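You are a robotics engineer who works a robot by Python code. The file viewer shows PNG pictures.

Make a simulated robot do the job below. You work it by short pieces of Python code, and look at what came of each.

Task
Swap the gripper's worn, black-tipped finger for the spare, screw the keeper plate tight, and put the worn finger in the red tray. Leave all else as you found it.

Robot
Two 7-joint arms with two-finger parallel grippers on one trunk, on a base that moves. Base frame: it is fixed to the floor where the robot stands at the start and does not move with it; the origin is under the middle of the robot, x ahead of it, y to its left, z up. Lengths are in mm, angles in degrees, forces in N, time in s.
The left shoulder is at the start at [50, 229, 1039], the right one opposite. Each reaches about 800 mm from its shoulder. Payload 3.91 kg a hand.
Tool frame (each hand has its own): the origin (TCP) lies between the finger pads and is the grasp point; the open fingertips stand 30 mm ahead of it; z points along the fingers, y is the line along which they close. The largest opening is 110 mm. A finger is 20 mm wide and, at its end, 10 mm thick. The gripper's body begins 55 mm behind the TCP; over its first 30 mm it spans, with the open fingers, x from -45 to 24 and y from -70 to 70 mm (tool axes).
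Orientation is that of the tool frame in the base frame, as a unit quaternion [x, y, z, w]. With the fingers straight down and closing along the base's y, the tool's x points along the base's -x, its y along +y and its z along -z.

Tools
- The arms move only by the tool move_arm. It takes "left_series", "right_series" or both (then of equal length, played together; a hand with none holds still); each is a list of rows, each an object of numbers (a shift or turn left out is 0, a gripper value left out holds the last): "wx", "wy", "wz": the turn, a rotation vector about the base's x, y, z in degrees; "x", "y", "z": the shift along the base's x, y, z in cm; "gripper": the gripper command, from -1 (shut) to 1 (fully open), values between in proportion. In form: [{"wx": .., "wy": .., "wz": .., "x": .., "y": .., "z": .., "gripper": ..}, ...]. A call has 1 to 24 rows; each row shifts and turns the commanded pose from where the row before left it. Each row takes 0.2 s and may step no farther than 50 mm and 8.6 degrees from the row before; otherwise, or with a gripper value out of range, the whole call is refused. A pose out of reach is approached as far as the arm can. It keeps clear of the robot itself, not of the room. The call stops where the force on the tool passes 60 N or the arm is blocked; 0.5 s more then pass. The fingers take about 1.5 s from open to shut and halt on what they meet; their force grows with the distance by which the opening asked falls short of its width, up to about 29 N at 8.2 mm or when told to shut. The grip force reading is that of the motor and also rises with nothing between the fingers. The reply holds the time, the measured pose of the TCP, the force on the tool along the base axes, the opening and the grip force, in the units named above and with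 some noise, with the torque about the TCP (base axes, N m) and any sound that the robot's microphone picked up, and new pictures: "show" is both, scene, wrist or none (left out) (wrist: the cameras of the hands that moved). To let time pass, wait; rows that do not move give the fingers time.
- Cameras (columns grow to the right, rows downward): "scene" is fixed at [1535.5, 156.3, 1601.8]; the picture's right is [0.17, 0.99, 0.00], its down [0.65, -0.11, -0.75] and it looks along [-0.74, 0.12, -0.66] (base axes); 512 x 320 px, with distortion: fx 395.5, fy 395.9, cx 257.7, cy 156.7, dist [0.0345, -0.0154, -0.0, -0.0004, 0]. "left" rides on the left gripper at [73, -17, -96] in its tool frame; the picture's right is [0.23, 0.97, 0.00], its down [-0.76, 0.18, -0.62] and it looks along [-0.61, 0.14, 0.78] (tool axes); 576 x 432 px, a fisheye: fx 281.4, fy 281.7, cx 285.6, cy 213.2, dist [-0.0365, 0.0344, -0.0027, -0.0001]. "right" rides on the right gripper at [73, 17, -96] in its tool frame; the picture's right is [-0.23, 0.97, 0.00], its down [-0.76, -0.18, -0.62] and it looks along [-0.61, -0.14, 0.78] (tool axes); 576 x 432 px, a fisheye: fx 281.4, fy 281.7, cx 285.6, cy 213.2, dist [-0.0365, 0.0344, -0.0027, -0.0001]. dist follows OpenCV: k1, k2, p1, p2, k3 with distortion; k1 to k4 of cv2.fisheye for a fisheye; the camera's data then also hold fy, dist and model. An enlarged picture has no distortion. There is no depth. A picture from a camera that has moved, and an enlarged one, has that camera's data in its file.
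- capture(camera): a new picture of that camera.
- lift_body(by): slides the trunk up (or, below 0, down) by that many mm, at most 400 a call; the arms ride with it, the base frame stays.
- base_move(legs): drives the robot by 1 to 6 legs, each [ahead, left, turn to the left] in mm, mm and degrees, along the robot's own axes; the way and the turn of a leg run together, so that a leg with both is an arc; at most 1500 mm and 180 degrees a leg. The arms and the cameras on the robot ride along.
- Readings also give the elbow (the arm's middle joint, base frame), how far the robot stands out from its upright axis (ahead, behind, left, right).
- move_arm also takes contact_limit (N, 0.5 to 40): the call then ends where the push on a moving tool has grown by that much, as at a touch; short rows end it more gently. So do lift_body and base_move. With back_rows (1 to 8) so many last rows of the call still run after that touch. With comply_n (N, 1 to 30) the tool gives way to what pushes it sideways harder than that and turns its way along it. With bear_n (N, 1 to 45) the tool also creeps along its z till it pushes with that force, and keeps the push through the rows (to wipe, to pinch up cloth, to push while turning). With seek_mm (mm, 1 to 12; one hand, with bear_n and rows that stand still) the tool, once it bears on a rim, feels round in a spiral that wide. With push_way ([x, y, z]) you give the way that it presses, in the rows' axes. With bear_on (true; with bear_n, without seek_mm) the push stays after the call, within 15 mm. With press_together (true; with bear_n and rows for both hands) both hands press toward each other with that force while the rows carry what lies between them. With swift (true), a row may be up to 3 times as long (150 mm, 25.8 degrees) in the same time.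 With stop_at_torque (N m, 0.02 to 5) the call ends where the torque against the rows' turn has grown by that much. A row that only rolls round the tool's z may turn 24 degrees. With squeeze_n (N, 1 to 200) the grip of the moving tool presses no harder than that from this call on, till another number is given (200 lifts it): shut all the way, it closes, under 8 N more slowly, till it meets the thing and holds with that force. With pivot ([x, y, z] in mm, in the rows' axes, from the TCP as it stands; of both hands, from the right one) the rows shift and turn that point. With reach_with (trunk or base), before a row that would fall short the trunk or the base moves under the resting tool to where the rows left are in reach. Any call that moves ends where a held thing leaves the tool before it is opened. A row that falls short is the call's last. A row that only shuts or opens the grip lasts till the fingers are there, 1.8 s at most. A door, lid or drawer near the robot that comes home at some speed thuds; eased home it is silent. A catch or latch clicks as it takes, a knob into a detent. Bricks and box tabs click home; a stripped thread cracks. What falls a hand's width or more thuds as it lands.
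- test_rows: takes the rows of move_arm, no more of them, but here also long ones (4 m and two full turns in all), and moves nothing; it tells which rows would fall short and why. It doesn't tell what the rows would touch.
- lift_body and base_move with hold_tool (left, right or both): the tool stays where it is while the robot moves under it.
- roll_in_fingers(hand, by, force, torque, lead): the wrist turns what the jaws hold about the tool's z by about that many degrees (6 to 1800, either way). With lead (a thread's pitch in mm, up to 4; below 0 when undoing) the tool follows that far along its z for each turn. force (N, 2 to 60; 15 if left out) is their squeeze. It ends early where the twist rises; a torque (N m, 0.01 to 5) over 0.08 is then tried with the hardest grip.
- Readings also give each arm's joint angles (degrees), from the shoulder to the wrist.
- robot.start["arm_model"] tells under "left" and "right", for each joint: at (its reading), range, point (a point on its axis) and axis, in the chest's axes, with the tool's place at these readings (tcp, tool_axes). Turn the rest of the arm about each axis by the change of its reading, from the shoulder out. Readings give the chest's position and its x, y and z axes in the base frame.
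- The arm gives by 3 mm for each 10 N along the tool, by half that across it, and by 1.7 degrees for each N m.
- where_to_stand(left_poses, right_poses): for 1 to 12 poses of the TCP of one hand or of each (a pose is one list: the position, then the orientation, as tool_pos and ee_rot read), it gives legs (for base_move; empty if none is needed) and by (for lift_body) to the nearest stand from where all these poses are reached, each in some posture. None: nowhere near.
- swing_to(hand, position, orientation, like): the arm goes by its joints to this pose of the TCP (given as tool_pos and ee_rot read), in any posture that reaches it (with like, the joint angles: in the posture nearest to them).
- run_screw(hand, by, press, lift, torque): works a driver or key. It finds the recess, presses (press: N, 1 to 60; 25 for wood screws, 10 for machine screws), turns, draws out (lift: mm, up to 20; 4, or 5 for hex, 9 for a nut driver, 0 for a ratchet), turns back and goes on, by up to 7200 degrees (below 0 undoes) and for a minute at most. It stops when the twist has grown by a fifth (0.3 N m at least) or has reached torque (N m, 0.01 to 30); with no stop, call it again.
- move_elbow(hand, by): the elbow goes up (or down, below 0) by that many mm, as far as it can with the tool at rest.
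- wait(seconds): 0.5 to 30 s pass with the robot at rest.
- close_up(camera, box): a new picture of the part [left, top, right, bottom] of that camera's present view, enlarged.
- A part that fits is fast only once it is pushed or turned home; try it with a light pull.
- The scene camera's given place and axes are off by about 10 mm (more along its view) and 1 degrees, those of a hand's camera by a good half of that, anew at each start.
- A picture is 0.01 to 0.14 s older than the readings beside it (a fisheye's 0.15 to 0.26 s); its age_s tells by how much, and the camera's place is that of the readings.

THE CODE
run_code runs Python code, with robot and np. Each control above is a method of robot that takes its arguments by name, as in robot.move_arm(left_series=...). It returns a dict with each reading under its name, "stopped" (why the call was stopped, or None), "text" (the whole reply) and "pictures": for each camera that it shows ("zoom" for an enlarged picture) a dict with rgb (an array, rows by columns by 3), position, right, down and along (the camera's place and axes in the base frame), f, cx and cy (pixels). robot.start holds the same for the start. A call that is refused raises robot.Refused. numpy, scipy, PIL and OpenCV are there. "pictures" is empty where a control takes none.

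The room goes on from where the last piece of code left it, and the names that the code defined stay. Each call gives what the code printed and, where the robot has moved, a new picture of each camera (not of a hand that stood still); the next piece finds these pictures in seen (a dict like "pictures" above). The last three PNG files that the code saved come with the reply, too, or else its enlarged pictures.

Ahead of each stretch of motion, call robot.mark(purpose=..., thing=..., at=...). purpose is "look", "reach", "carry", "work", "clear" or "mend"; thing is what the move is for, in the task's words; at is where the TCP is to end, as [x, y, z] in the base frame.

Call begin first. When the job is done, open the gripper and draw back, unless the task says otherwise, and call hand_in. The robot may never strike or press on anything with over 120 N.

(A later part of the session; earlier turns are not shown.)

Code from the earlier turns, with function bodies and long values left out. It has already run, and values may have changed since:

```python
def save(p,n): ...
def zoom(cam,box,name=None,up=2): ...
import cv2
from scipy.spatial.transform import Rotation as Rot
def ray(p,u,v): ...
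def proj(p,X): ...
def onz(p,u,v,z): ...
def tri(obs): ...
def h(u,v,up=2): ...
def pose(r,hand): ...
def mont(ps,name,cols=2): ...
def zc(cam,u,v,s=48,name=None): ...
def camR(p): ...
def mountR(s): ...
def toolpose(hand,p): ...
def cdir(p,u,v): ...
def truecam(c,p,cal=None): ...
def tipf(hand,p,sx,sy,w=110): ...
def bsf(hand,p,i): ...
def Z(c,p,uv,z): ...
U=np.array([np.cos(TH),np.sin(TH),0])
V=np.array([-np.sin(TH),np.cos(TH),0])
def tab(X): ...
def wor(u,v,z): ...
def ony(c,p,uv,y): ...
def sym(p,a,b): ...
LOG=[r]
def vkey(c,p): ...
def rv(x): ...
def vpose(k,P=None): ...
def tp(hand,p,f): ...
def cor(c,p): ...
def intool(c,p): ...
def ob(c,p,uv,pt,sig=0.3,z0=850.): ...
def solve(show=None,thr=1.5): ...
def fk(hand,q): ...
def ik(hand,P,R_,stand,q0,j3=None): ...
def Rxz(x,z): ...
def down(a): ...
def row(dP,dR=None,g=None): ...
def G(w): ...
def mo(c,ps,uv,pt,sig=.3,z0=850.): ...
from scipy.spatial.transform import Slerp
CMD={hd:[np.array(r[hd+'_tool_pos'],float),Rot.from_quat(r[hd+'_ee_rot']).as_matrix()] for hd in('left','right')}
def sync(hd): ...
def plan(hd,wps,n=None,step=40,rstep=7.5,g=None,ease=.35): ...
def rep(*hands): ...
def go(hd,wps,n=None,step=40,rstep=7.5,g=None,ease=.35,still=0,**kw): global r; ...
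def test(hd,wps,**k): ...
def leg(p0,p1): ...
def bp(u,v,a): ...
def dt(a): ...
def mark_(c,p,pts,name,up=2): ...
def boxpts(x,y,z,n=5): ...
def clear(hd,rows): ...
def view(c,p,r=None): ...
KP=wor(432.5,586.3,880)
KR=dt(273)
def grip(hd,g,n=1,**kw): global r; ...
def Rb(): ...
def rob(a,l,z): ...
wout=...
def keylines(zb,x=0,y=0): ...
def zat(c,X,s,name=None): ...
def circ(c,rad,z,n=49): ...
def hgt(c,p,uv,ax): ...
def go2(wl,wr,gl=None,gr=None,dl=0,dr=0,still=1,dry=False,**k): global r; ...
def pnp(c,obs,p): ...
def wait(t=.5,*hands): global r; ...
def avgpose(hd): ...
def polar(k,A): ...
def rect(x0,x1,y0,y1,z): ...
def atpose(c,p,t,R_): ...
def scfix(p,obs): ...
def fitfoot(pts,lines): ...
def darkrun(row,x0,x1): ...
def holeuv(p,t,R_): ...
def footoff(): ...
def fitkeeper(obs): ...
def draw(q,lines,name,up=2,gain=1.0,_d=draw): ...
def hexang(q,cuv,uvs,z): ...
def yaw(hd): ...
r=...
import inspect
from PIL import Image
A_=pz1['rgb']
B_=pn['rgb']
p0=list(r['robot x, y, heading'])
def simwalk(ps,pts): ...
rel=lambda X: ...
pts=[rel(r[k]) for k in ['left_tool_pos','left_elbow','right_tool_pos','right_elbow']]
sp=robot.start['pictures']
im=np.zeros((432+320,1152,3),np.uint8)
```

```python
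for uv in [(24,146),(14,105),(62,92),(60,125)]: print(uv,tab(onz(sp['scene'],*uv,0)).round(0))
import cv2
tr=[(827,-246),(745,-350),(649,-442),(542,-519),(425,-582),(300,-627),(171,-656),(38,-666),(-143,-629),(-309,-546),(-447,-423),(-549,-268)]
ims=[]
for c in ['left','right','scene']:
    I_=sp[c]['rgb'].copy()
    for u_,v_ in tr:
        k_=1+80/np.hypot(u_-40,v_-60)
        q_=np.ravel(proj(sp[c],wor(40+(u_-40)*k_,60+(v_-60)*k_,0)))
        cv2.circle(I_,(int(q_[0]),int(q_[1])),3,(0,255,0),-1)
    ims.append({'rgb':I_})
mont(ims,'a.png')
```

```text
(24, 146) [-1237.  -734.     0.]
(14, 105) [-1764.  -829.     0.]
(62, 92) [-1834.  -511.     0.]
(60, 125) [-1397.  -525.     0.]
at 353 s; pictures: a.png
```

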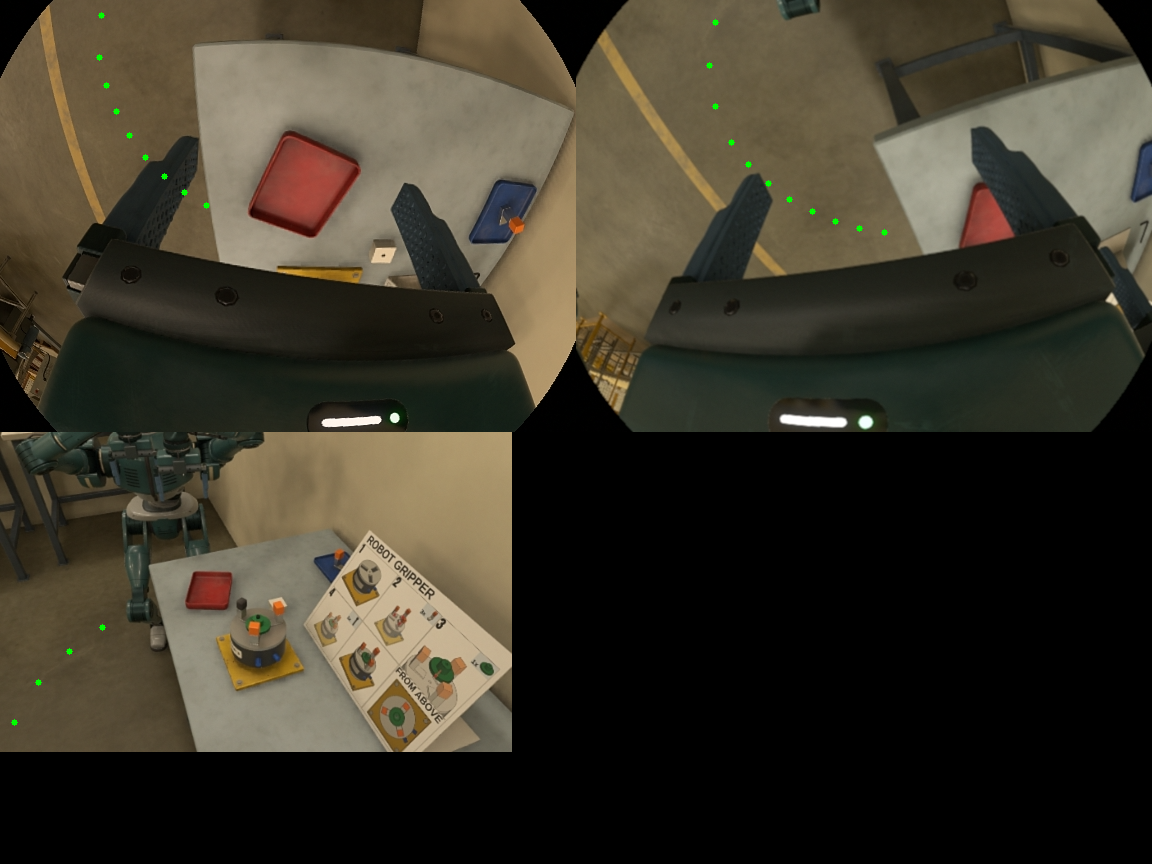

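```python
PS=[p0,bp(-60,-305,20),bp(-288,208,-55)]
simwalk(PS,pts)
```

```text
[ 317. -198.] 62 leg d 377 [ 219.  184. 1028.] [-144.   76. 1246.] [ 535.   39. 1190.] [ 850. -224. 1218.]
[ 270. -230.] 56 leg d 368 [ 212.  161. 1028.] [-160.   91. 1246.] [ 511.  -17. 1190.] [ 797. -312. 1218.]
[ 219. -257.] 50 leg d 362 [ 203.  138. 1028.] [-175.  108. 1246.] [ 481.  -70. 1190.] [ 735. -393. 1218.]
[ 166. -278.] 44 leg d 359 [ 191.  116. 1028.] [-188.  125. 1246.] [ 446. -120. 1190.] [ 665. -467. 1218.]
[ 111. -294.] 38 leg d 359 [ 177.   96. 1028.] [-199.  145. 1246.] [ 406. -165. 1190.] [ 587. -534. 1218.]
[  54. -303.] 32 leg d 362 [ 161.   77. 1028.] [-208.  165. 1246.] [ 361. -207. 1190.] [ 503. -592. 1218.]
[  -3. -307.] 26 leg d 368 [ 143.   60. 1028.] [-214.  186. 1246.] [ 313. -243. 1190.] [ 413. -641. 1218.]
[ -60. -305.] 20 leg d 377 [ 123.   45. 1028.] [-219.  208. 1246.] [ 260. -274. 1190.] [ 319. -681. 1218.]
[-414.7  195.2  -48. ]
[-123. -264.] 11 leg d 361 [ 115.   52. 1028.] [-196.  268. 1246.] [ 198. -286. 1190.] [ 189. -696. 1218.]
[-179. -213.] 1 leg d 349 [ 107.   60. 1028.] [-164.  324. 1246.] [ 135. -287. 1190.] [  59. -690. 1218.]
[-225. -153.] -8 leg d 340 [ 101.   69. 1028.] [-123.  374. 1246.] [  72. -277. 1190.] [ -68. -663. 1218.]
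[-261.  -87.] -18 leg d 335 [  97.   79. 1028.] [ -75.  416. 1246.] [  12. -258. 1190.] [-189. -616. 1218.]
[-286.  -16.] -27 leg d 335 [  95.   90. 1028.] [ -20.  450. 1246.] [ -45. -229. 1190.] [-301. -549. 1218.]
[-299.   58.] -36 leg d 340 [  94.  100. 1028.] [  39.  475. 1246.] [ -95. -191. 1190.] [-401. -465. 1218.]
[-300.  134.] -46 leg d 349 [  95.  111. 1028.] [ 102.  490. 1246.] [-139. -145. 1190.] [-486. -366. 1218.]
[-288.  208.] -55 leg d 362 [  97.  122. 1028.] [ 166.  494. 1246.] [-175.  -93. 1190.] [-553. -255. 1218.]
[-399.6  452.3  -75. ]
at 353 s; pictures: none, as the robot has not moved
```

```python
def mind(ps):
    m=1e9
    for a,b in zip(ps[:-1],ps[1:]):
        l=leg(a,b);P=np.array(a[:2],float);hd=a[2];N=60
        for i in range(N):
            P=P+rv([0,0,hd+l[2]/N/2])[:2,:2]@np.array(l[:2])/N;hd+=l[2]/N
            c=tab(np.r_[P,0]);m=min(m,np.hypot(c[0]-41,c[1]-58))
    return m
PS=[p0,bp(-130,-300,12),bp(-290,208,-55)]
print(mind(PS));simwalk(PS,pts)
if mind(PS)>352:
    end=np.r_[PS[-1][:2],0]+rv([0,0,PS[-1][2]])@pts[0]
    robot.mark(purpose='carry',thing='hex key',at=[float(x) for x in end])
    r=robot.base_move(legs=[leg(a,b) for a,b in zip(PS[:-1],PS[1:])]);LOG.append(r)
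    sync('left');sync('right');rep('left','right')
```

```text
348.6674428934078
[ 311. -205.] 61 leg d 376 [ 219.  180. 1028.] [-145.   78. 1246.] [ 532.   29. 1190.] [ 843. -240. 1218.]
[ 255. -241.] 54 leg d 368 [ 211.  152. 1028.] [-163.   95. 1246.] [ 503.  -36. 1190.] [ 779. -341. 1218.]
[ 196. -270.] 47 leg d 363 [ 200.  125. 1028.] [-179.  114. 1246.] [ 467.  -97. 1190.] [ 704. -433. 1218.]
[ 133. -292.] 40 leg d 362 [ 185.   99. 1028.] [-192.  135. 1246.] [ 423. -154. 1190.] [ 617. -516. 1218.]
[  68. -306.] 33 leg d 365 [ 168.   76. 1028.] [-202.  158. 1246.] [ 373. -204. 1190.] [ 521. -587. 1218.]
[   2. -312.] 26 leg d 372 [ 147.   55. 1028.] [-210.  181. 1246.] [ 317. -248. 1190.] [ 418. -646. 1218.]
[ -64. -310.] 19 leg d 383 [ 125.   37. 1028.] [-214.  205. 1246.] [ 256. -285. 1190.] [ 308. -692. 1218.]
[-130. -300.] 12 leg d 397 [ 100.   21. 1028.] [-216.  230. 1246.] [ 191. -314. 1190.] [ 193. -725. 1218.]
[-484.4  218.4  -56. ]
[-181. -252.] 4 leg d 381 [  93.   32. 1028.] [-189.  285. 1246.] [ 135. -313. 1190.] [  76. -719. 1218.]
[-225. -197.] -5 leg d 368 [  88.   45. 1028.] [-155.  335. 1246.] [  79. -303. 1190.] [ -39. -696. 1218.]
[-260. -136.] -13 leg d 358 [  84.   57. 1028.] [-113.  380. 1246.] [  25. -285. 1190.] [-149. -657. 1218.]
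[-286.  -70.] -22 leg d 352 [  83.   71. 1028.] [ -66.  419. 1246.] [ -26. -259. 1190.] [-252. -602. 1218.]
[-303.   -2.] -30 leg d 349 [  83.   84. 1028.] [ -13.  450. 1246.] [ -73. -227. 1190.] [-346. -533. 1218.]
[-309.   69.] -38 leg d 350 [  85.   97. 1028.] [  44.  473. 1246.] [-114. -187. 1190.] [-429. -451. 1218.]
[-304.  139.] -47 leg d 355 [  89.  110. 1028.] [ 103.  488. 1246.] [-149. -143. 1190.] [-499. -358. 1218.]
[-290.  208.] -55 leg d 363 [  95.  122. 1028.] [ 164.  494. 1246.] [-177.  -93. 1190.] [-555. -255. 1218.]
[-354.9  438.6  -67. ]
at 353 s; pictures: none, as the robot has not moved
```

```python
PS=[p0,bp(-165,-285,12),bp(-290,208,-55)]
print(mind(PS))
if mind(PS)>352:
    end=np.r_[PS[-1][:2],0]+rv([0,0,PS[-1][2]])@pts[0]
    robot.mark(purpose='carry',thing='hex key',at=[float(x) for x in end])
    r=robot.base_move(legs=[leg(a,b) for a,b in zip(PS[:-1],PS[1:])]);LOG.append(r)
    sync('left');sync('right');rep('left','right')
else: simwalk(PS,pts)
```

```text
354.1862184734028
left t 360.1 pos [ 529.9  113.8 1028.7] tab [ 101.6  115.5 1028.7] err [0. 0. 0.] [ 0.  0. -0.] 
  F [-0.1, -0.1, 0.2] M [0.0, -0.03, -0.03] w 4.2 28.6 q [61.1, 98.5, -78.1, 128.7, -52.0, 54.2, 14.8] elbow [ 172.  484. 1246.]
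right t 360.1 pos [ 298.9 -149.  1190.8] tab [-175.   -98.9 1190.8] err [0. 0. 0.] [0. 0. 0.] 
  F [0.9, -0.3, -1.3] M [0.0, 0.0, 0.0] w 18.4 0.0 q [84.0, 57.1, -61.4, 131.4, -62.9, 66.6, -108.3] elbow [-547. -260. 1223.]
  chest [-289.  202. 1229.] -55.3 stopped: None ['stops so far: 2', 'cut short: leg 1, 2']
at 360 s; pictures: scene, right, left
```

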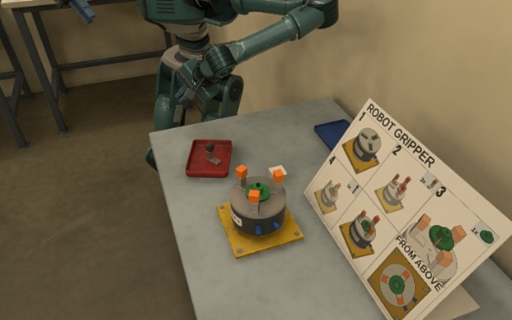

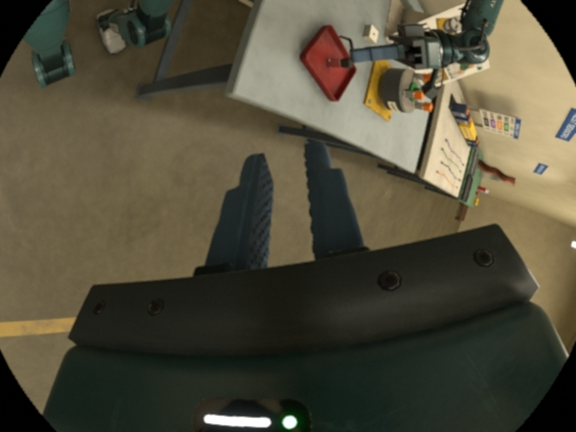

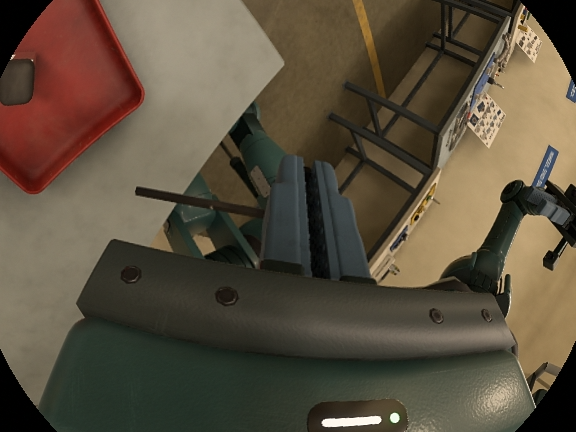

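```python
print([ (tab(p).round(0)) for p,_ in wout])
Rm=Slerp([0,1],Rot.from_matrix([dt(270),CMD['left'][1]]))(.35).as_matrix()
win=[(wor(225,305,1020),Rm),(wor(288,490,975),dt(270)),(wor(345,568,935),dt(270)),(wor(428,584,905),dt(272))]
rows,_=plan('left',win)
print(len(rows));clear('left',rows)
print(robot.test_rows(left_series=rows[:24])['text'])
test('left',win+[(KP,KR)])
rows2,_=plan('left',win+[(KP,KR)]);clear('left',rows2)
sh=np.array(r['chest position'])+Rb()@[50,229,0];print(tab(sh),np.linalg.norm((KP-sh)[:2]))
zc('left',235,190,105,'a.png');zc('right',350,55,40,'b.png')
```

```text
[array([345., 568., 935.]), array([288., 490., 975.]), array([ 235.,  290., 1020.]), array([ 128.,   49., 1030.])]
21
board,wall [(268, 395), (260, 385), (250, 374), (233, 362), (207, 347), (180, 330), (153, 311), (127, 290), (106, 263), (95, 232), (94, 199), (86, 167), (77, 138), (65, 109), (61, 79), (54, 56), (37, 44), (26, 38), (28, 33), (35, 30), (40, 29)]
every row is in reach
every row is in reach
board,wall [(268, 395), (261, 385), (251, 374), (234, 362), (209, 348), (183, 332), (156, 314), (131, 293), (109, 268), (96, 238), (94, 205), (88, 173), (79, 143), (68, 113), (61, 82), (55, 57), (37, 44), (21, 38), (27, 34), (34, 31), (39, 28), (40, 26)]
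[ -72.31  291.67 1229.4 ] 584.4978589243873
at 360 s; pictures: scene, a.png, b.png
```

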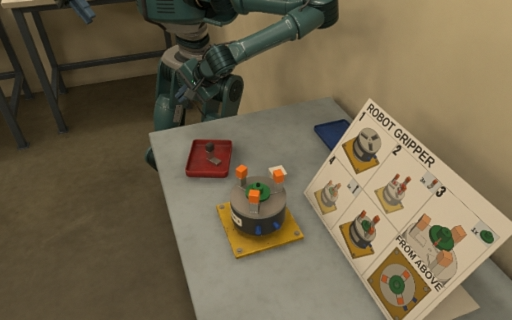

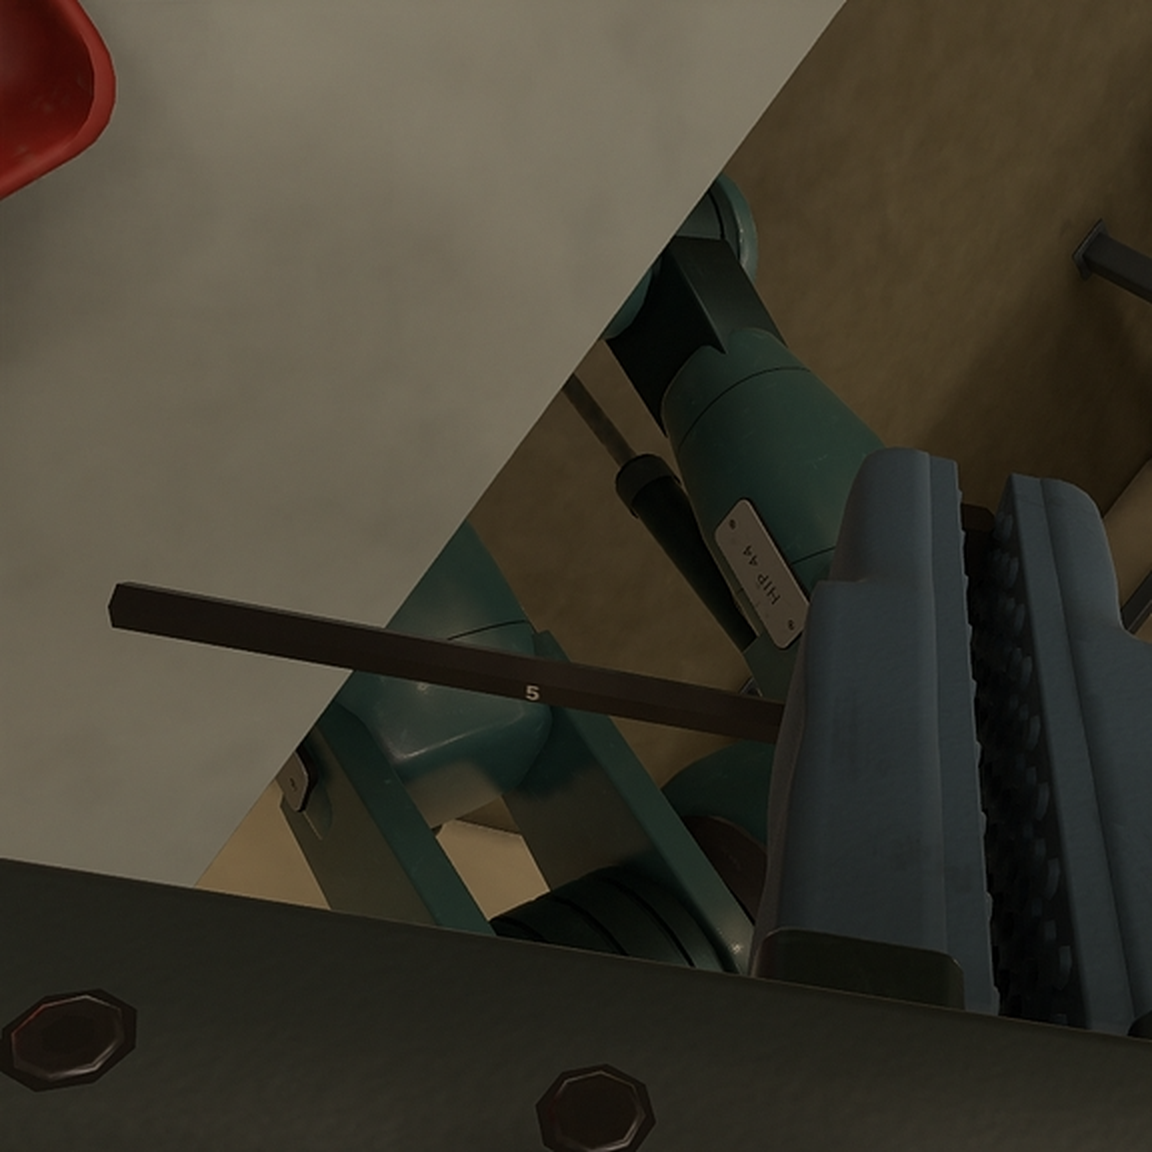

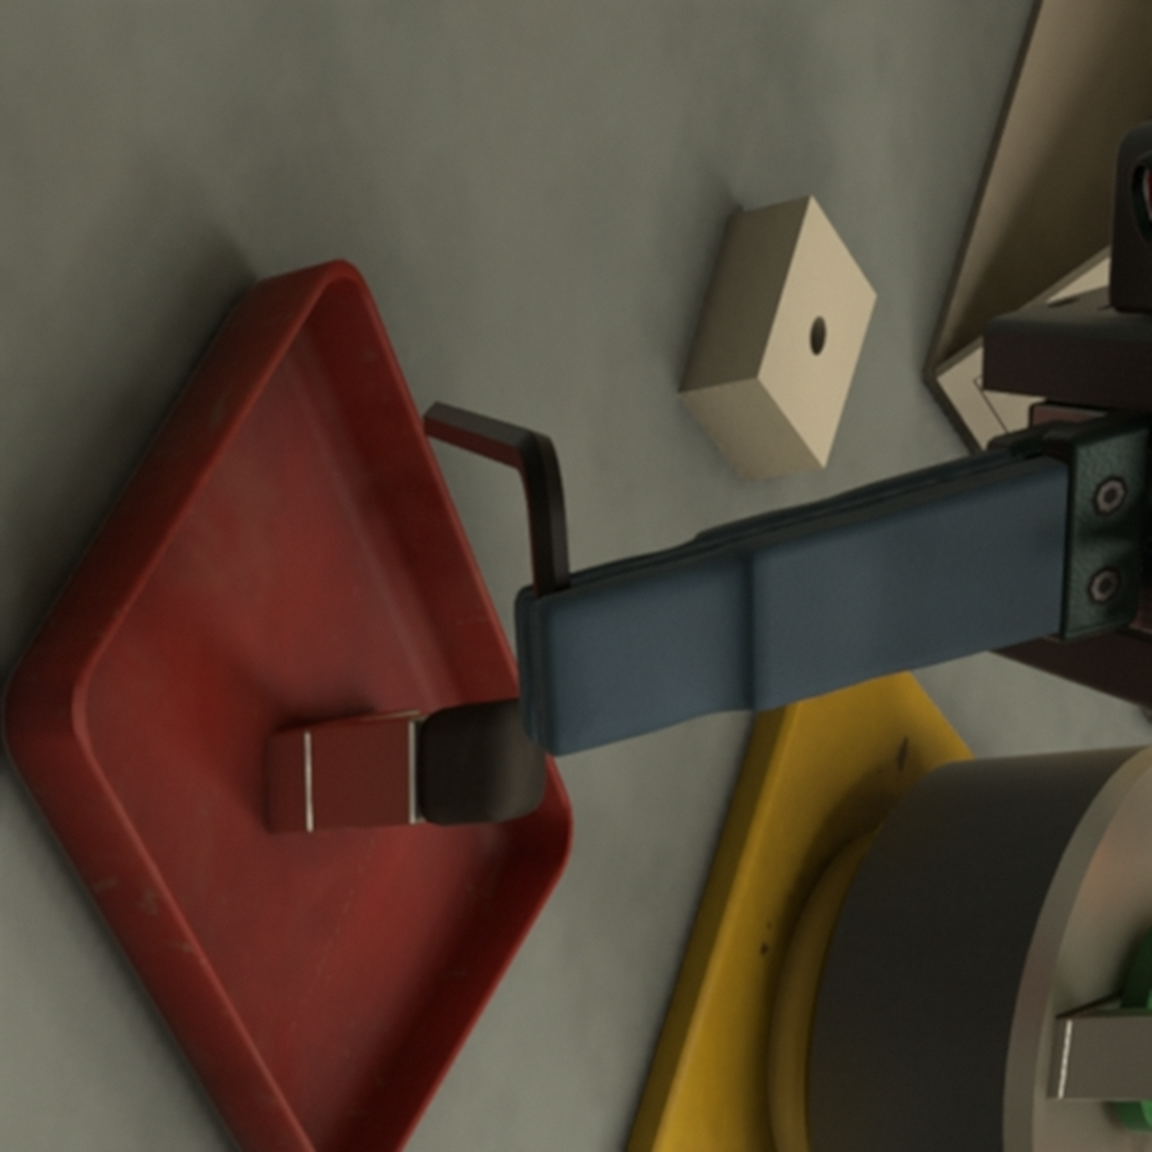

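```python
ka=zc('left',235,190,105,'a.png');kb=zc('right',350,55,40,'b.png')
import os;os.remove('a.png');os.remove('b.png')
```

```text
at 360 s; pictures: 458_zoom.png, 459_zoom.png
```

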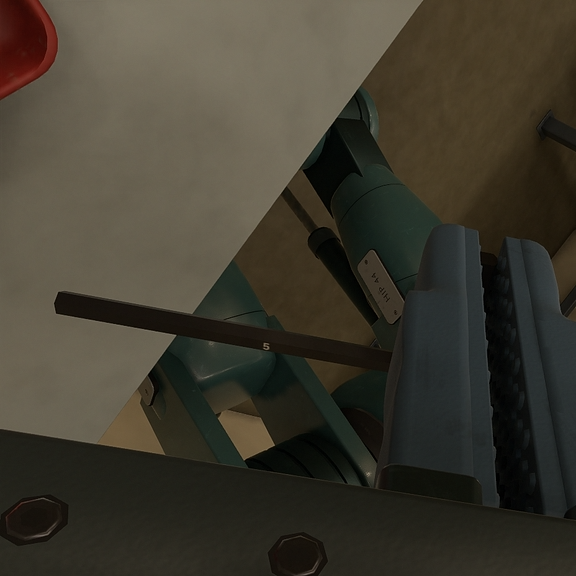

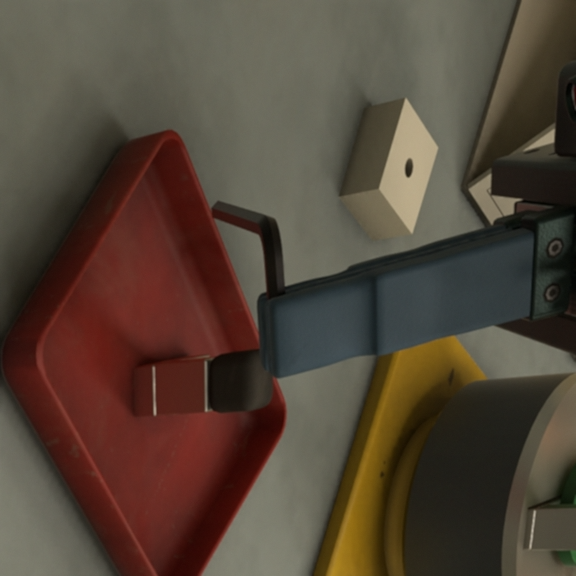

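```python
qa=intool('left',ka)
o_,d_=ray(qa,*h(120,606));print('tip on y=-91.6',o_+d_*(-91.6-o_[1])/d_[1])
o_,d_=ray(qa,*h(778,722));print('shaft on z=26',o_+d_*(26-o_[2])/d_[2])
PL_,RL_=pose(r,'left');RL_=RL_.as_matrix()
qb=cor('right',kb)
for nm,uv,y in [('tip',(431,418),-91.6),('bend',(537,452),0),('entry',(551,590),0),('fingertip',(527,670),3)]:
    o_,d_=ray(qb,*h(*uv));o_=RL_.T@(o_-PL_);d_=RL_.T@d_;print(nm,o_+d_*(y-o_[1])/d_[1])
```

```text
tip on y=-91.6 [-27.21 -91.6   25.37]
shaft on z=26 [-26.96 -15.72  26.  ]
tip [-27.37 -91.6   28.2 ]
bend [-26.79   0.    28.21]
entry [-9.02  0.   27.27]
fingertip [ 0.13  3.   32.12]
at 360 s; pictures: none, as the robot has not moved
```

```python
AM=robot.start['arm_model']['left']
AM=robot.start['arm_model']
stand_=(np.array(r['chest position']),r['robot x, y, heading'][2])
def elb(rows):
    P,R_=CMD['left'][0].copy(),CMD['left'][1].copy();q=np.array(r['left_joint angles']);out=[]
    S_=tab(np.array(r['chest position'])+Rb()@[50,229,0])
    for w in rows:
        P=P+10*np.array([w['x'],w['y'],w['z']]);R_=rv([w['wx'],w['wy'],w['wz']])@R_
        W_=tab(P-190*R_[:,2]);d=np.linalg.norm(W_-S_);e=(W_-S_)/d;a=(310.7**2-300.6**2+d*d)/2/d;rad=np.sqrt(max(0,310.7**2-a*a))
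        q,err,E=ik('left',P,R_,stand_,q)
        out.append((int(S_[1]+a*e[1]+rad*np.sqrt(1-e[1]**2)),int(E[1]),int(E[2])))
    print(out)
elb(rows)
win2=[(wor(265,290,1040),Slerp([0,1],Rot.from_matrix([dt(270),CMD['left'][1]]))(.45).as_matrix()),(wor(300,490,985),dt(270)),(wor(345,570,937),dt(270)),(wor(428,584,900),dt(272))]
rowsb,_=plan('left',win2);print(len(rowsb));elb(rowsb);clear('left',rowsb);print(robot.test_rows(left_series=rowsb[:24])['text'])
```

```text
[(502, 492, 1251), (508, 499, 1256), (515, 506, 1261), (522, 513, 1267), (530, 521, 1273), (538, 528, 1280), (547, 536, 1287), (557, 544, 1295), (566, 552, 1302), (575, 558, 1307), (583, 564, 1310), (588, 569, 1310), (590, 572, 1306), (590, 573, 1298), (586, 572, 1286), (580, 568, 1272), (572, 561, 1259), (561, 550, 1247), (547, 536, 1236), (528, 517, 1224), (501, 485, 1213)]
22
[(499, 490, 1249), (502, 495, 1252), (505, 499, 1255), (509, 503, 1258), (512, 507, 1261), (517, 511, 1264), (522, 517, 1268), (529, 524, 1274), (539, 532, 1281), (551, 542, 1288), (564, 552, 1295), (574, 561, 1300), (582, 567, 1301), (587, 572, 1299), (587, 573, 1292), (584, 572, 1280), (579, 568, 1266), (571, 561, 1255), (561, 551, 1244), (547, 537, 1232), (527, 517, 1221), (499, 481, 1212)]
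board,wall [(266, 397), (257, 389), (244, 380), (223, 370), (195, 358), (166, 343), (137, 326), (110, 306), (87, 284), (69, 257), (62, 226), (71, 193), (65, 162), (61, 133), (54, 103), (56, 73), (49, 51), (36, 42), (27, 36), (31, 32), (38, 30), (38, 29)]
every row is in reach
at 360 s; pictures: scene
```

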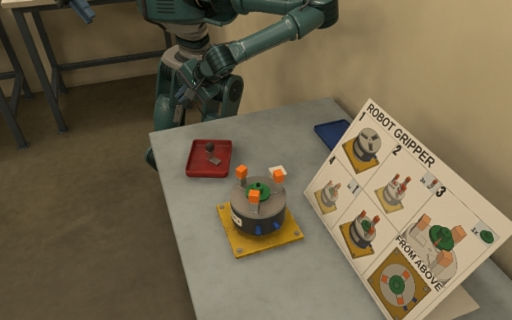

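```python
for uv in [(423,5),(419,50)]: print(tab(Z('left',sp['left'],uv,0)).round(0))
for uv in [(430,3),(437,22)]: print(tab(Z('right',sp['right'],uv,0)).round(0))
for uv in [(236,116),(212,70)]: print(tab(Z('scene',sp['scene'],uv,0)).round(0))
tl=rv(7*V)
print((tl@dt(270))[:,2]@U)
win3=[(wor(255,290,1040),Slerp([0,1],Rot.from_matrix([dt(270),CMD['left'][1]]))(.45).as_matrix()),(wor(295,490,985),tl@dt(270)),(wor(342,572,937),rv(3*V)@dt(270)),(wor(428,584,898),dt(272))]
rowsb,_=plan('left',win3);print(len(rowsb));elb(rowsb);clear('left',rowsb);print(robot.test_rows(left_series=rowsb[:24])['text'])
```

```text
[-201.  672.    0.]
[  8. 682.   0.]
[-66. 669.   0.]
[ 24. 676.   0.]
[-1220.   654.     0.]
[-1967.   677.     0.]
-0.12186934340514748
22
[(499, 491, 1250), (503, 496, 1253), (507, 501, 1256), (512, 505, 1260), (516, 510, 1263), (521, 515, 1267), (527, 521, 1272), (535, 529, 1278), (545, 537, 1284), (555, 545, 1291), (565, 553, 1296), (573, 559, 1299), (579, 564, 1300), (582, 566, 1297), (582, 567, 1289), (580, 566, 1278), (575, 562, 1266), (567, 556, 1255), (557, 546, 1244), (543, 532, 1232), (525, 513, 1221), (498, 477, 1213)]
board,wall [(267, 396), (258, 388), (246, 379), (226, 368), (198, 355), (170, 340), (142, 323), (115, 303), (93, 280), (77, 251), (73, 220), (70, 187), (59, 156), (53, 128), (48, 97), (55, 67), (43, 47), (33, 39), (28, 35), (33, 32), (39, 30), (38, 29)]
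every row is in reach
at 360 s; pictures: scene
```

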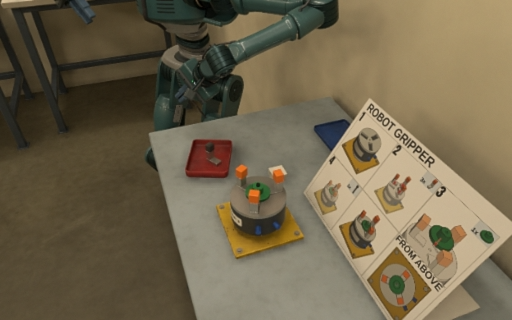

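```python
robot.mark(purpose='carry',thing='hex key',at=[float(x) for x in KP])
win3[-1]=(wor(430,585,892),dt(273))
go('left',win3,still=2)
zc('left',260,170,130,'a.png')
```

```text
left t 365.2 pos [762.9 634.8 889.4] tab [428.9 583.  889.4] err [-0.72 -2.16 -2.6 ] [ 0.25 -0.05  0.23] 
  F [0.6, -0.2, -0.9] M [0.02, -0.01, -0.02] w 4.2 28.8 q [77.7, 91.5, -146.0, 32.1, -25.2, 60.6, -109.9] elbow [ 184.  471. 1211.]
  chest [-289.  202. 1229.] -55.3 stopped: None ['left_mean force: [0.02, -0.23, -0.22]', 'right_mean force: [0.1, -0.45, 0.22]', "left joints allow a turn about the tool's z of: [60.0, -280.0]", 'stops so far: 2']
at 365 s; pictures: scene, left, a.png
```

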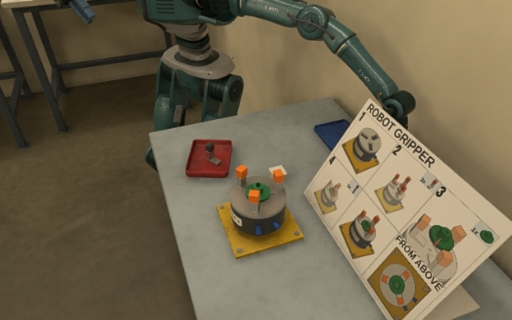

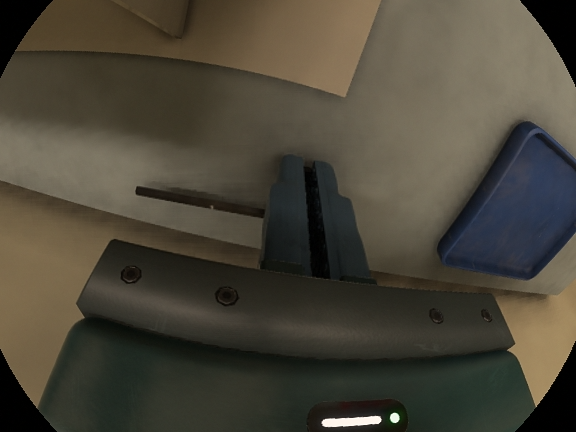

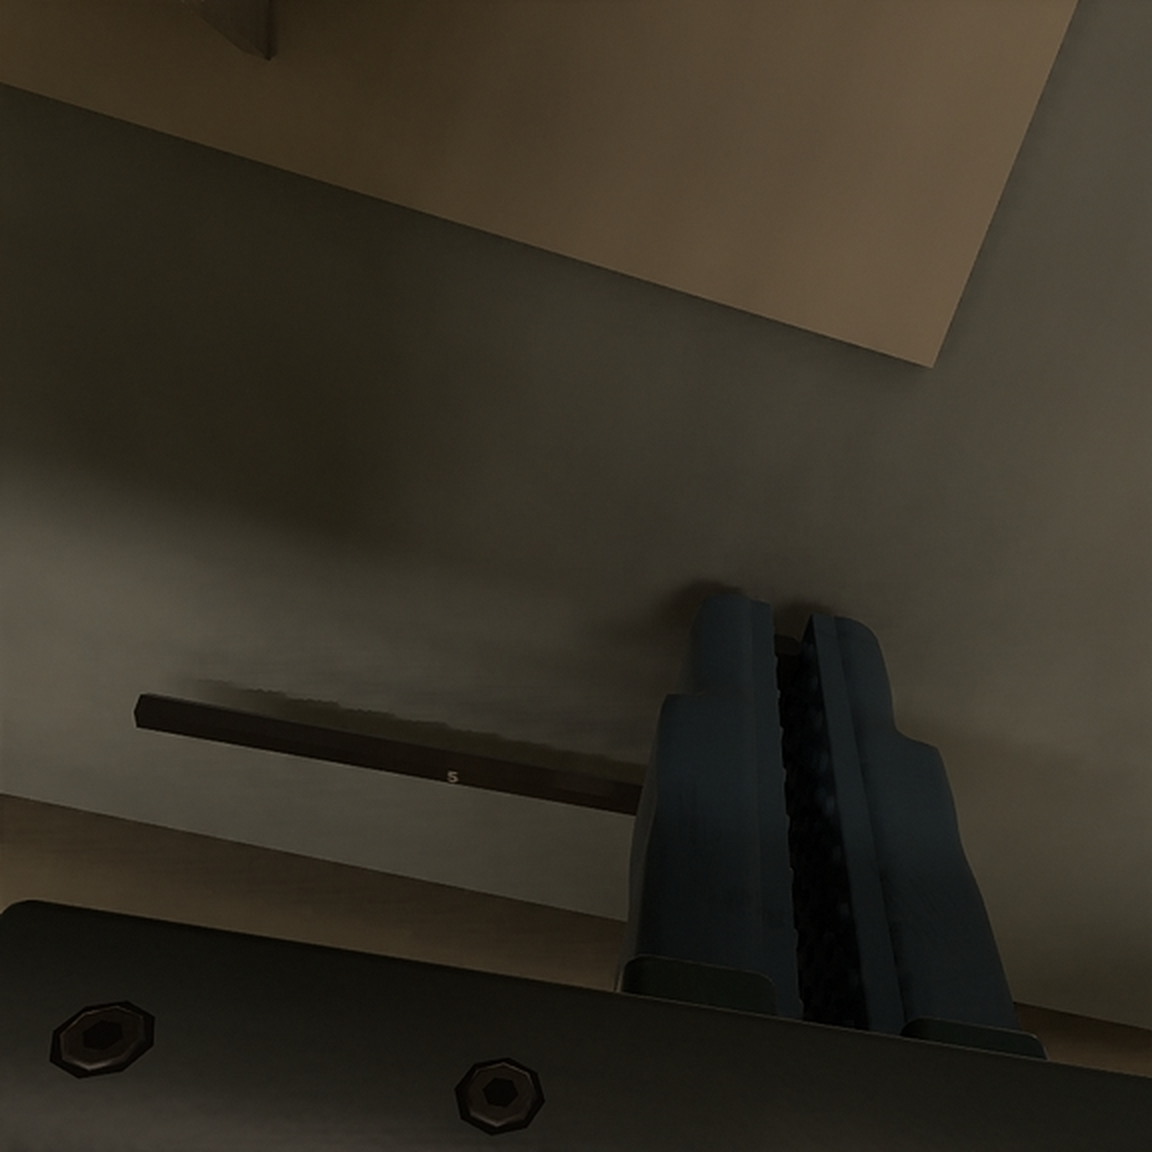

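```python
go('left',[(wor(432.5,587,879),KR)],n=8,contact_limit=2.5)
wait(.5,'left')
zc('left',260,170,130,'a.png')
```

```text
left t 367.4 pos [766.  636.7 879.7] tab [432.3 584.3 879.7] err [ 0.3  -2.69  0.7 ] [0.16 0.02 0.23] 
  F [0.7, 0.7, 0.8] M [0.0, -0.03, -0.02] w 4.2 29.1 q [60.5, 85.6, -147.8, 26.5, -3.4, 61.4, -116.1] elbow [ 196.  449. 1194.]
  chest [-289.  202. 1229.] -55.3 stopped: stopped in row 8 (left hand): the force on the tool changed by as much as was asked; the commanded pose now lies on the row's line, as far along as the tool got ["left joints allow a turn about the tool's z of: [50.0, -290.0]", 'stops so far: 2', "stopped in row 8 (left hand): the force on the tool changed by as much as was asked; the commanded pose now lies on the row's line, as far along as the tool got"]
left t 367.9 pos [765.9 636.6 879.7] tab [432.2 584.2 879.7] err [-0.1 -0.1  0. ] [-0.07 -0.09  0.16] 
  F [-0.7, 0.7, -0.4] M [-0.01, 0.02, 0.02] w 4.2 28.9 q [60.5, 85.6, -147.8, 26.5, -3.3, 61.4, -116.1] elbow [ 196.  449. 1194.]
  chest [-289.  202. 1229.] -55.3 stopped: None ['left_mean force: [0.42, 0.29, 0.4]', 'right_mean force: [0.03, -0.17, -0.08]', 'stops so far: 2']
at 368 s; pictures: scene, left, a.png
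```

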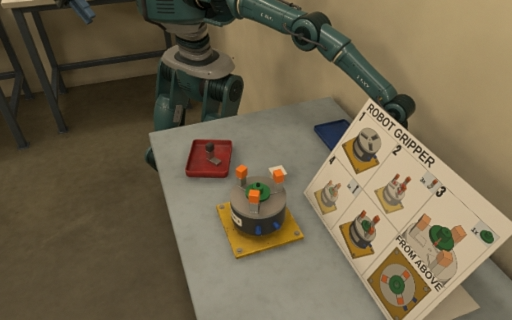

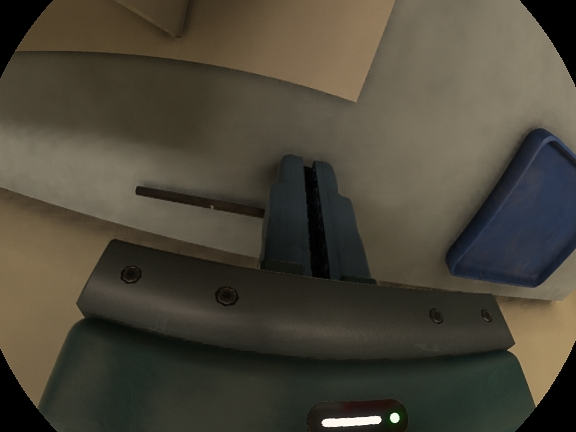

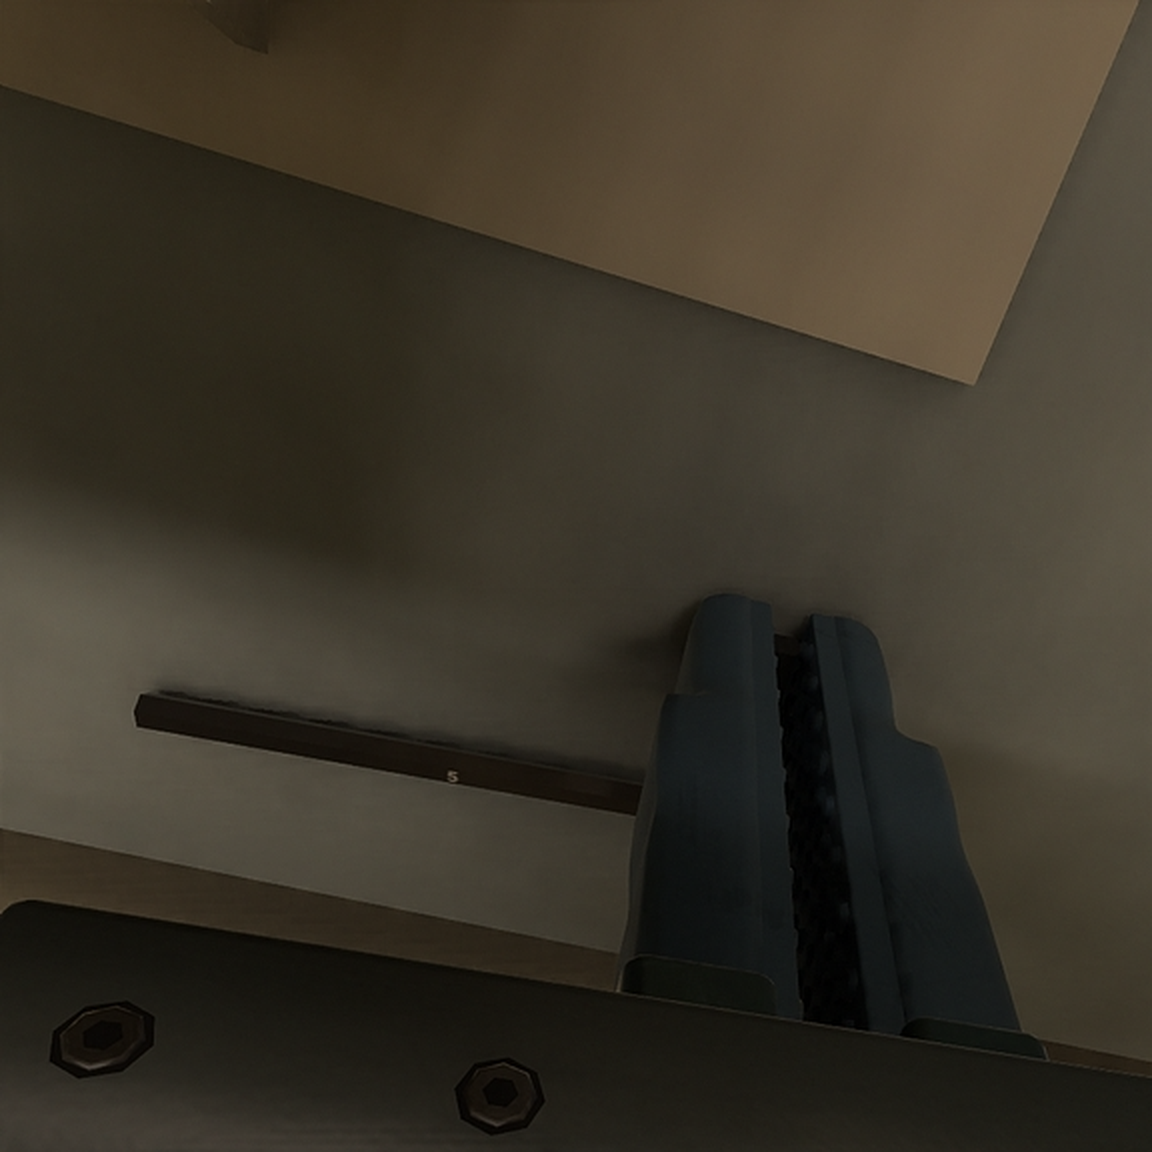

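```python
PE=wor(280,440,1050)
wo=[(wor(430,584,902),KR),(wor(342,572,940),rv(3*V)@dt(271)),(wor(295,505,990),tl@dt(270)),(PE,tl@dt(270))]
rows,end=plan('left',wo)
print(len(rows));elb(rows);clear('left',rows)
t_=robot.test_rows(left_series=rows)['text'];print(t_)
print([np.round([10*(np.array([w['x'],w['y'],w['z']])@U),10*w['z']],1).tolist() for w in rows[:4]])
if t_.startswith('every'):
    robot.mark(purpose='clear',thing='hex key',at=[float(x) for x in PE])
    grip('left',G(20))
    # straight up first so that the fingers leave the key, then out
    P0_=CMD['left'][0].copy()
    up=[row(np.array([0,0,6.])),row(np.array([0,0,10.]))]
    CMD['left'][0]=P0_+[0,0,16]
    rows,end=plan('left',wo[1:])
    rows=up+rows+[row(np.zeros(3))]*3
    rows=[dict(w) for w in rows];rr=[dict(row(np.zeros(3))) for _ in rows]
    for i in range(7,len(rows)): rows[i]['gripper']=1.0;rr[i]['gripper']=1.0
    r=robot.move_arm(left_series=rows,right_series=rr);LOG.append(r);CMD['left']=end;rep('left','right')
```

```text
11
[(494, 468, 1214), (509, 487, 1228), (536, 513, 1252), (561, 533, 1279), (574, 543, 1302), (581, 545, 1323), (584, 543, 1340), (584, 542, 1352), (584, 540, 1362), (583, 538, 1369), (581, 536, 1374)]
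board,wall [(38, 29), (35, 29), (27, 32), (24, 37), (41, 46), (55, 72), (51, 102), (58, 125), (65, 144), (71, 160), (66, 173)]
every row is in reach
[[-1.7, 19.5], [-8.4, 12.2], [-25.3, 10.2], [-36.5, 10.2]]
left t 368.4 pos [765.9 636.7 879.7] tab [432.2 584.3 879.7] err [-0.1  0.   0. ] [-0.07 -0.09  0.16] 
  F [0.5, 0.2, -1.2] M [0.01, -0.01, 0.02] w 20.2 0.1 q [60.5, 85.6, -147.8, 26.5, -3.4, 61.4, -116.1] elbow [ 196.  449. 1194.]
  chest [-289.  202. 1229.] -55.3 stopped: None ['left_mean force: [-0.09, 0.01, 0.14]', 'right_mean force: [0.01, 0.11, 0.29]', "left joints allow a turn about the tool's z of: [50.0, -290.0]", 'stops so far: 2']
left t 371.6 pos [ 641.7  468.  1051.2] tab [ 278.3  442.1 1051.2] err [-2.05  1.79  1.2 ] [-0.46 -0.2  -0.05] 
  F [-0.2, 0.2, -0.9] M [0.0, 0.0, 0.0] w 110.0 0.1 q [47.5, 132.6, -77.4, 105.1, -63.1, 70.4, -65.8] elbow [  50.  544. 1364.]
right t 371.6 pos [ 299.4 -149.1 1190.4] tab [-174.5  -99.1 1190.4] err [ 0.5 -0.1 -0.4] [0.07 0.31 0.16] 
  F [-0.5, 0.8, 0.4] M [-0.01, -0.02, -0.05] w 109.8 0.1 q [84.1, 57.0, -61.4, 131.4, -62.9, 66.7, -108.2] elbow [-550. -265. 1218.]
  chest [-288.  203. 1228.] -55.3 stopped: None ['left_mean force: [0.05, -0.2, -0.03]', 'right_mean force: [0.07, -0.04, -0.25]', "left joints allow a turn about the tool's z of: [110.0, -290.0]", "right joints allow a turn about the tool's z of: [330.0, -70.0]", 'stops so far: 2']
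at 372 s; pictures: scene, right, left
```

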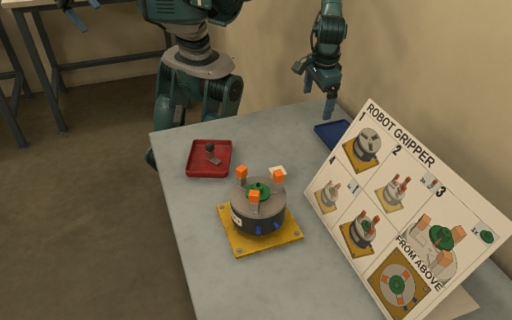

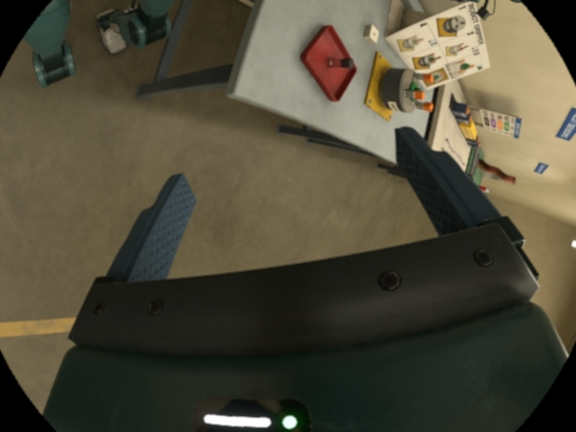

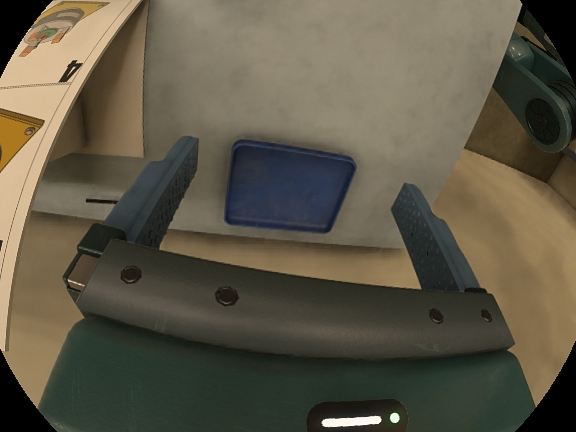

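```python
pl_=robot.capture(camera='left')['pictures']['left']
print('key tip now',tab(Z('left',pl_,(87,201),852.5)).round(0),'shaft',tab(Z('left',pl_,(115,202),852.5)).round(0),'was',tab(KP+KR@[-27.6,-91.6,27.4]).round(0))
sn=robot.capture(camera='scene')['pictures']['scene']
a_=sp['scene']['rgb'];b_=sn['rgb']
d_=np.clip(np.abs(a_.astype(int)-b_)*3,0,255).astype(np.uint8)
mont([{'rgb':a_},{'rgb':b_},{'rgb':d_}],'a.png')
zoom('scene',[160,128,368,258],'b.png')
zc('right',375,70,80,'c.png')
print([ (i,x['time_s'],x['stopped']) for i,x in enumerate(LOG) if x['stopped']])
print([ (i,l) for i,x in enumerate(LOG) for l in x['text'].split('\n') if 'sound' in l or 'heard' in l or 'thud' in l or 'crack' in l])
```

```text
key tip now [520. 616. 852.] shaft [472. 612. 852.] was [523. 619. 853.]
[(1, 8.9, "stopped in leg 1: the robot was blocked (the scanner: something stands in the base's way); the commanded pose is now the measured one"), (6, 27.8, "stopped in row 9 (left hand): the force on the tool changed by as much as was asked; the commanded pose now lies on the row's line, as far along as the tool got"), (22, 172.2, 'it has come off its thread and is still held'), (28, 179.8, "stopped in row 4 (left hand): the force on the tool changed by as much as was asked; the commanded pose now lies on the row's line, as far along as the tool got"), (34, 188.3, "stopped in row 2 (left hand): the force on the tool changed by as much as was asked; the commanded pose now lies on the row's line, as far along as the tool got"), (41, 199.3, "stopped in row 6 (left hand): the force on the tool changed by as much as was asked; the commanded pose now lies on the row's line, as far along as the tool got"), (44, 206.7, "stopped in leg 1: the robot was blocked (the scanner: something stands in the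 base's way); the commanded pose is now the measured one"), (61, 247.6, "stopped in row 7 (left hand): the force on the tool changed by as much as was asked; the commanded pose now lies on the row's line, as far along as the tool got"), (71, 333.6, 'the grip bears no more twist'), (92, 367.4, "stopped in row 8 (left hand): the force on the tool changed by as much as was asked; the commanded pose now lies on the row's line, as far along as the tool got")]
[]
at 372 s; pictures: a.png, b.png, c.png
```

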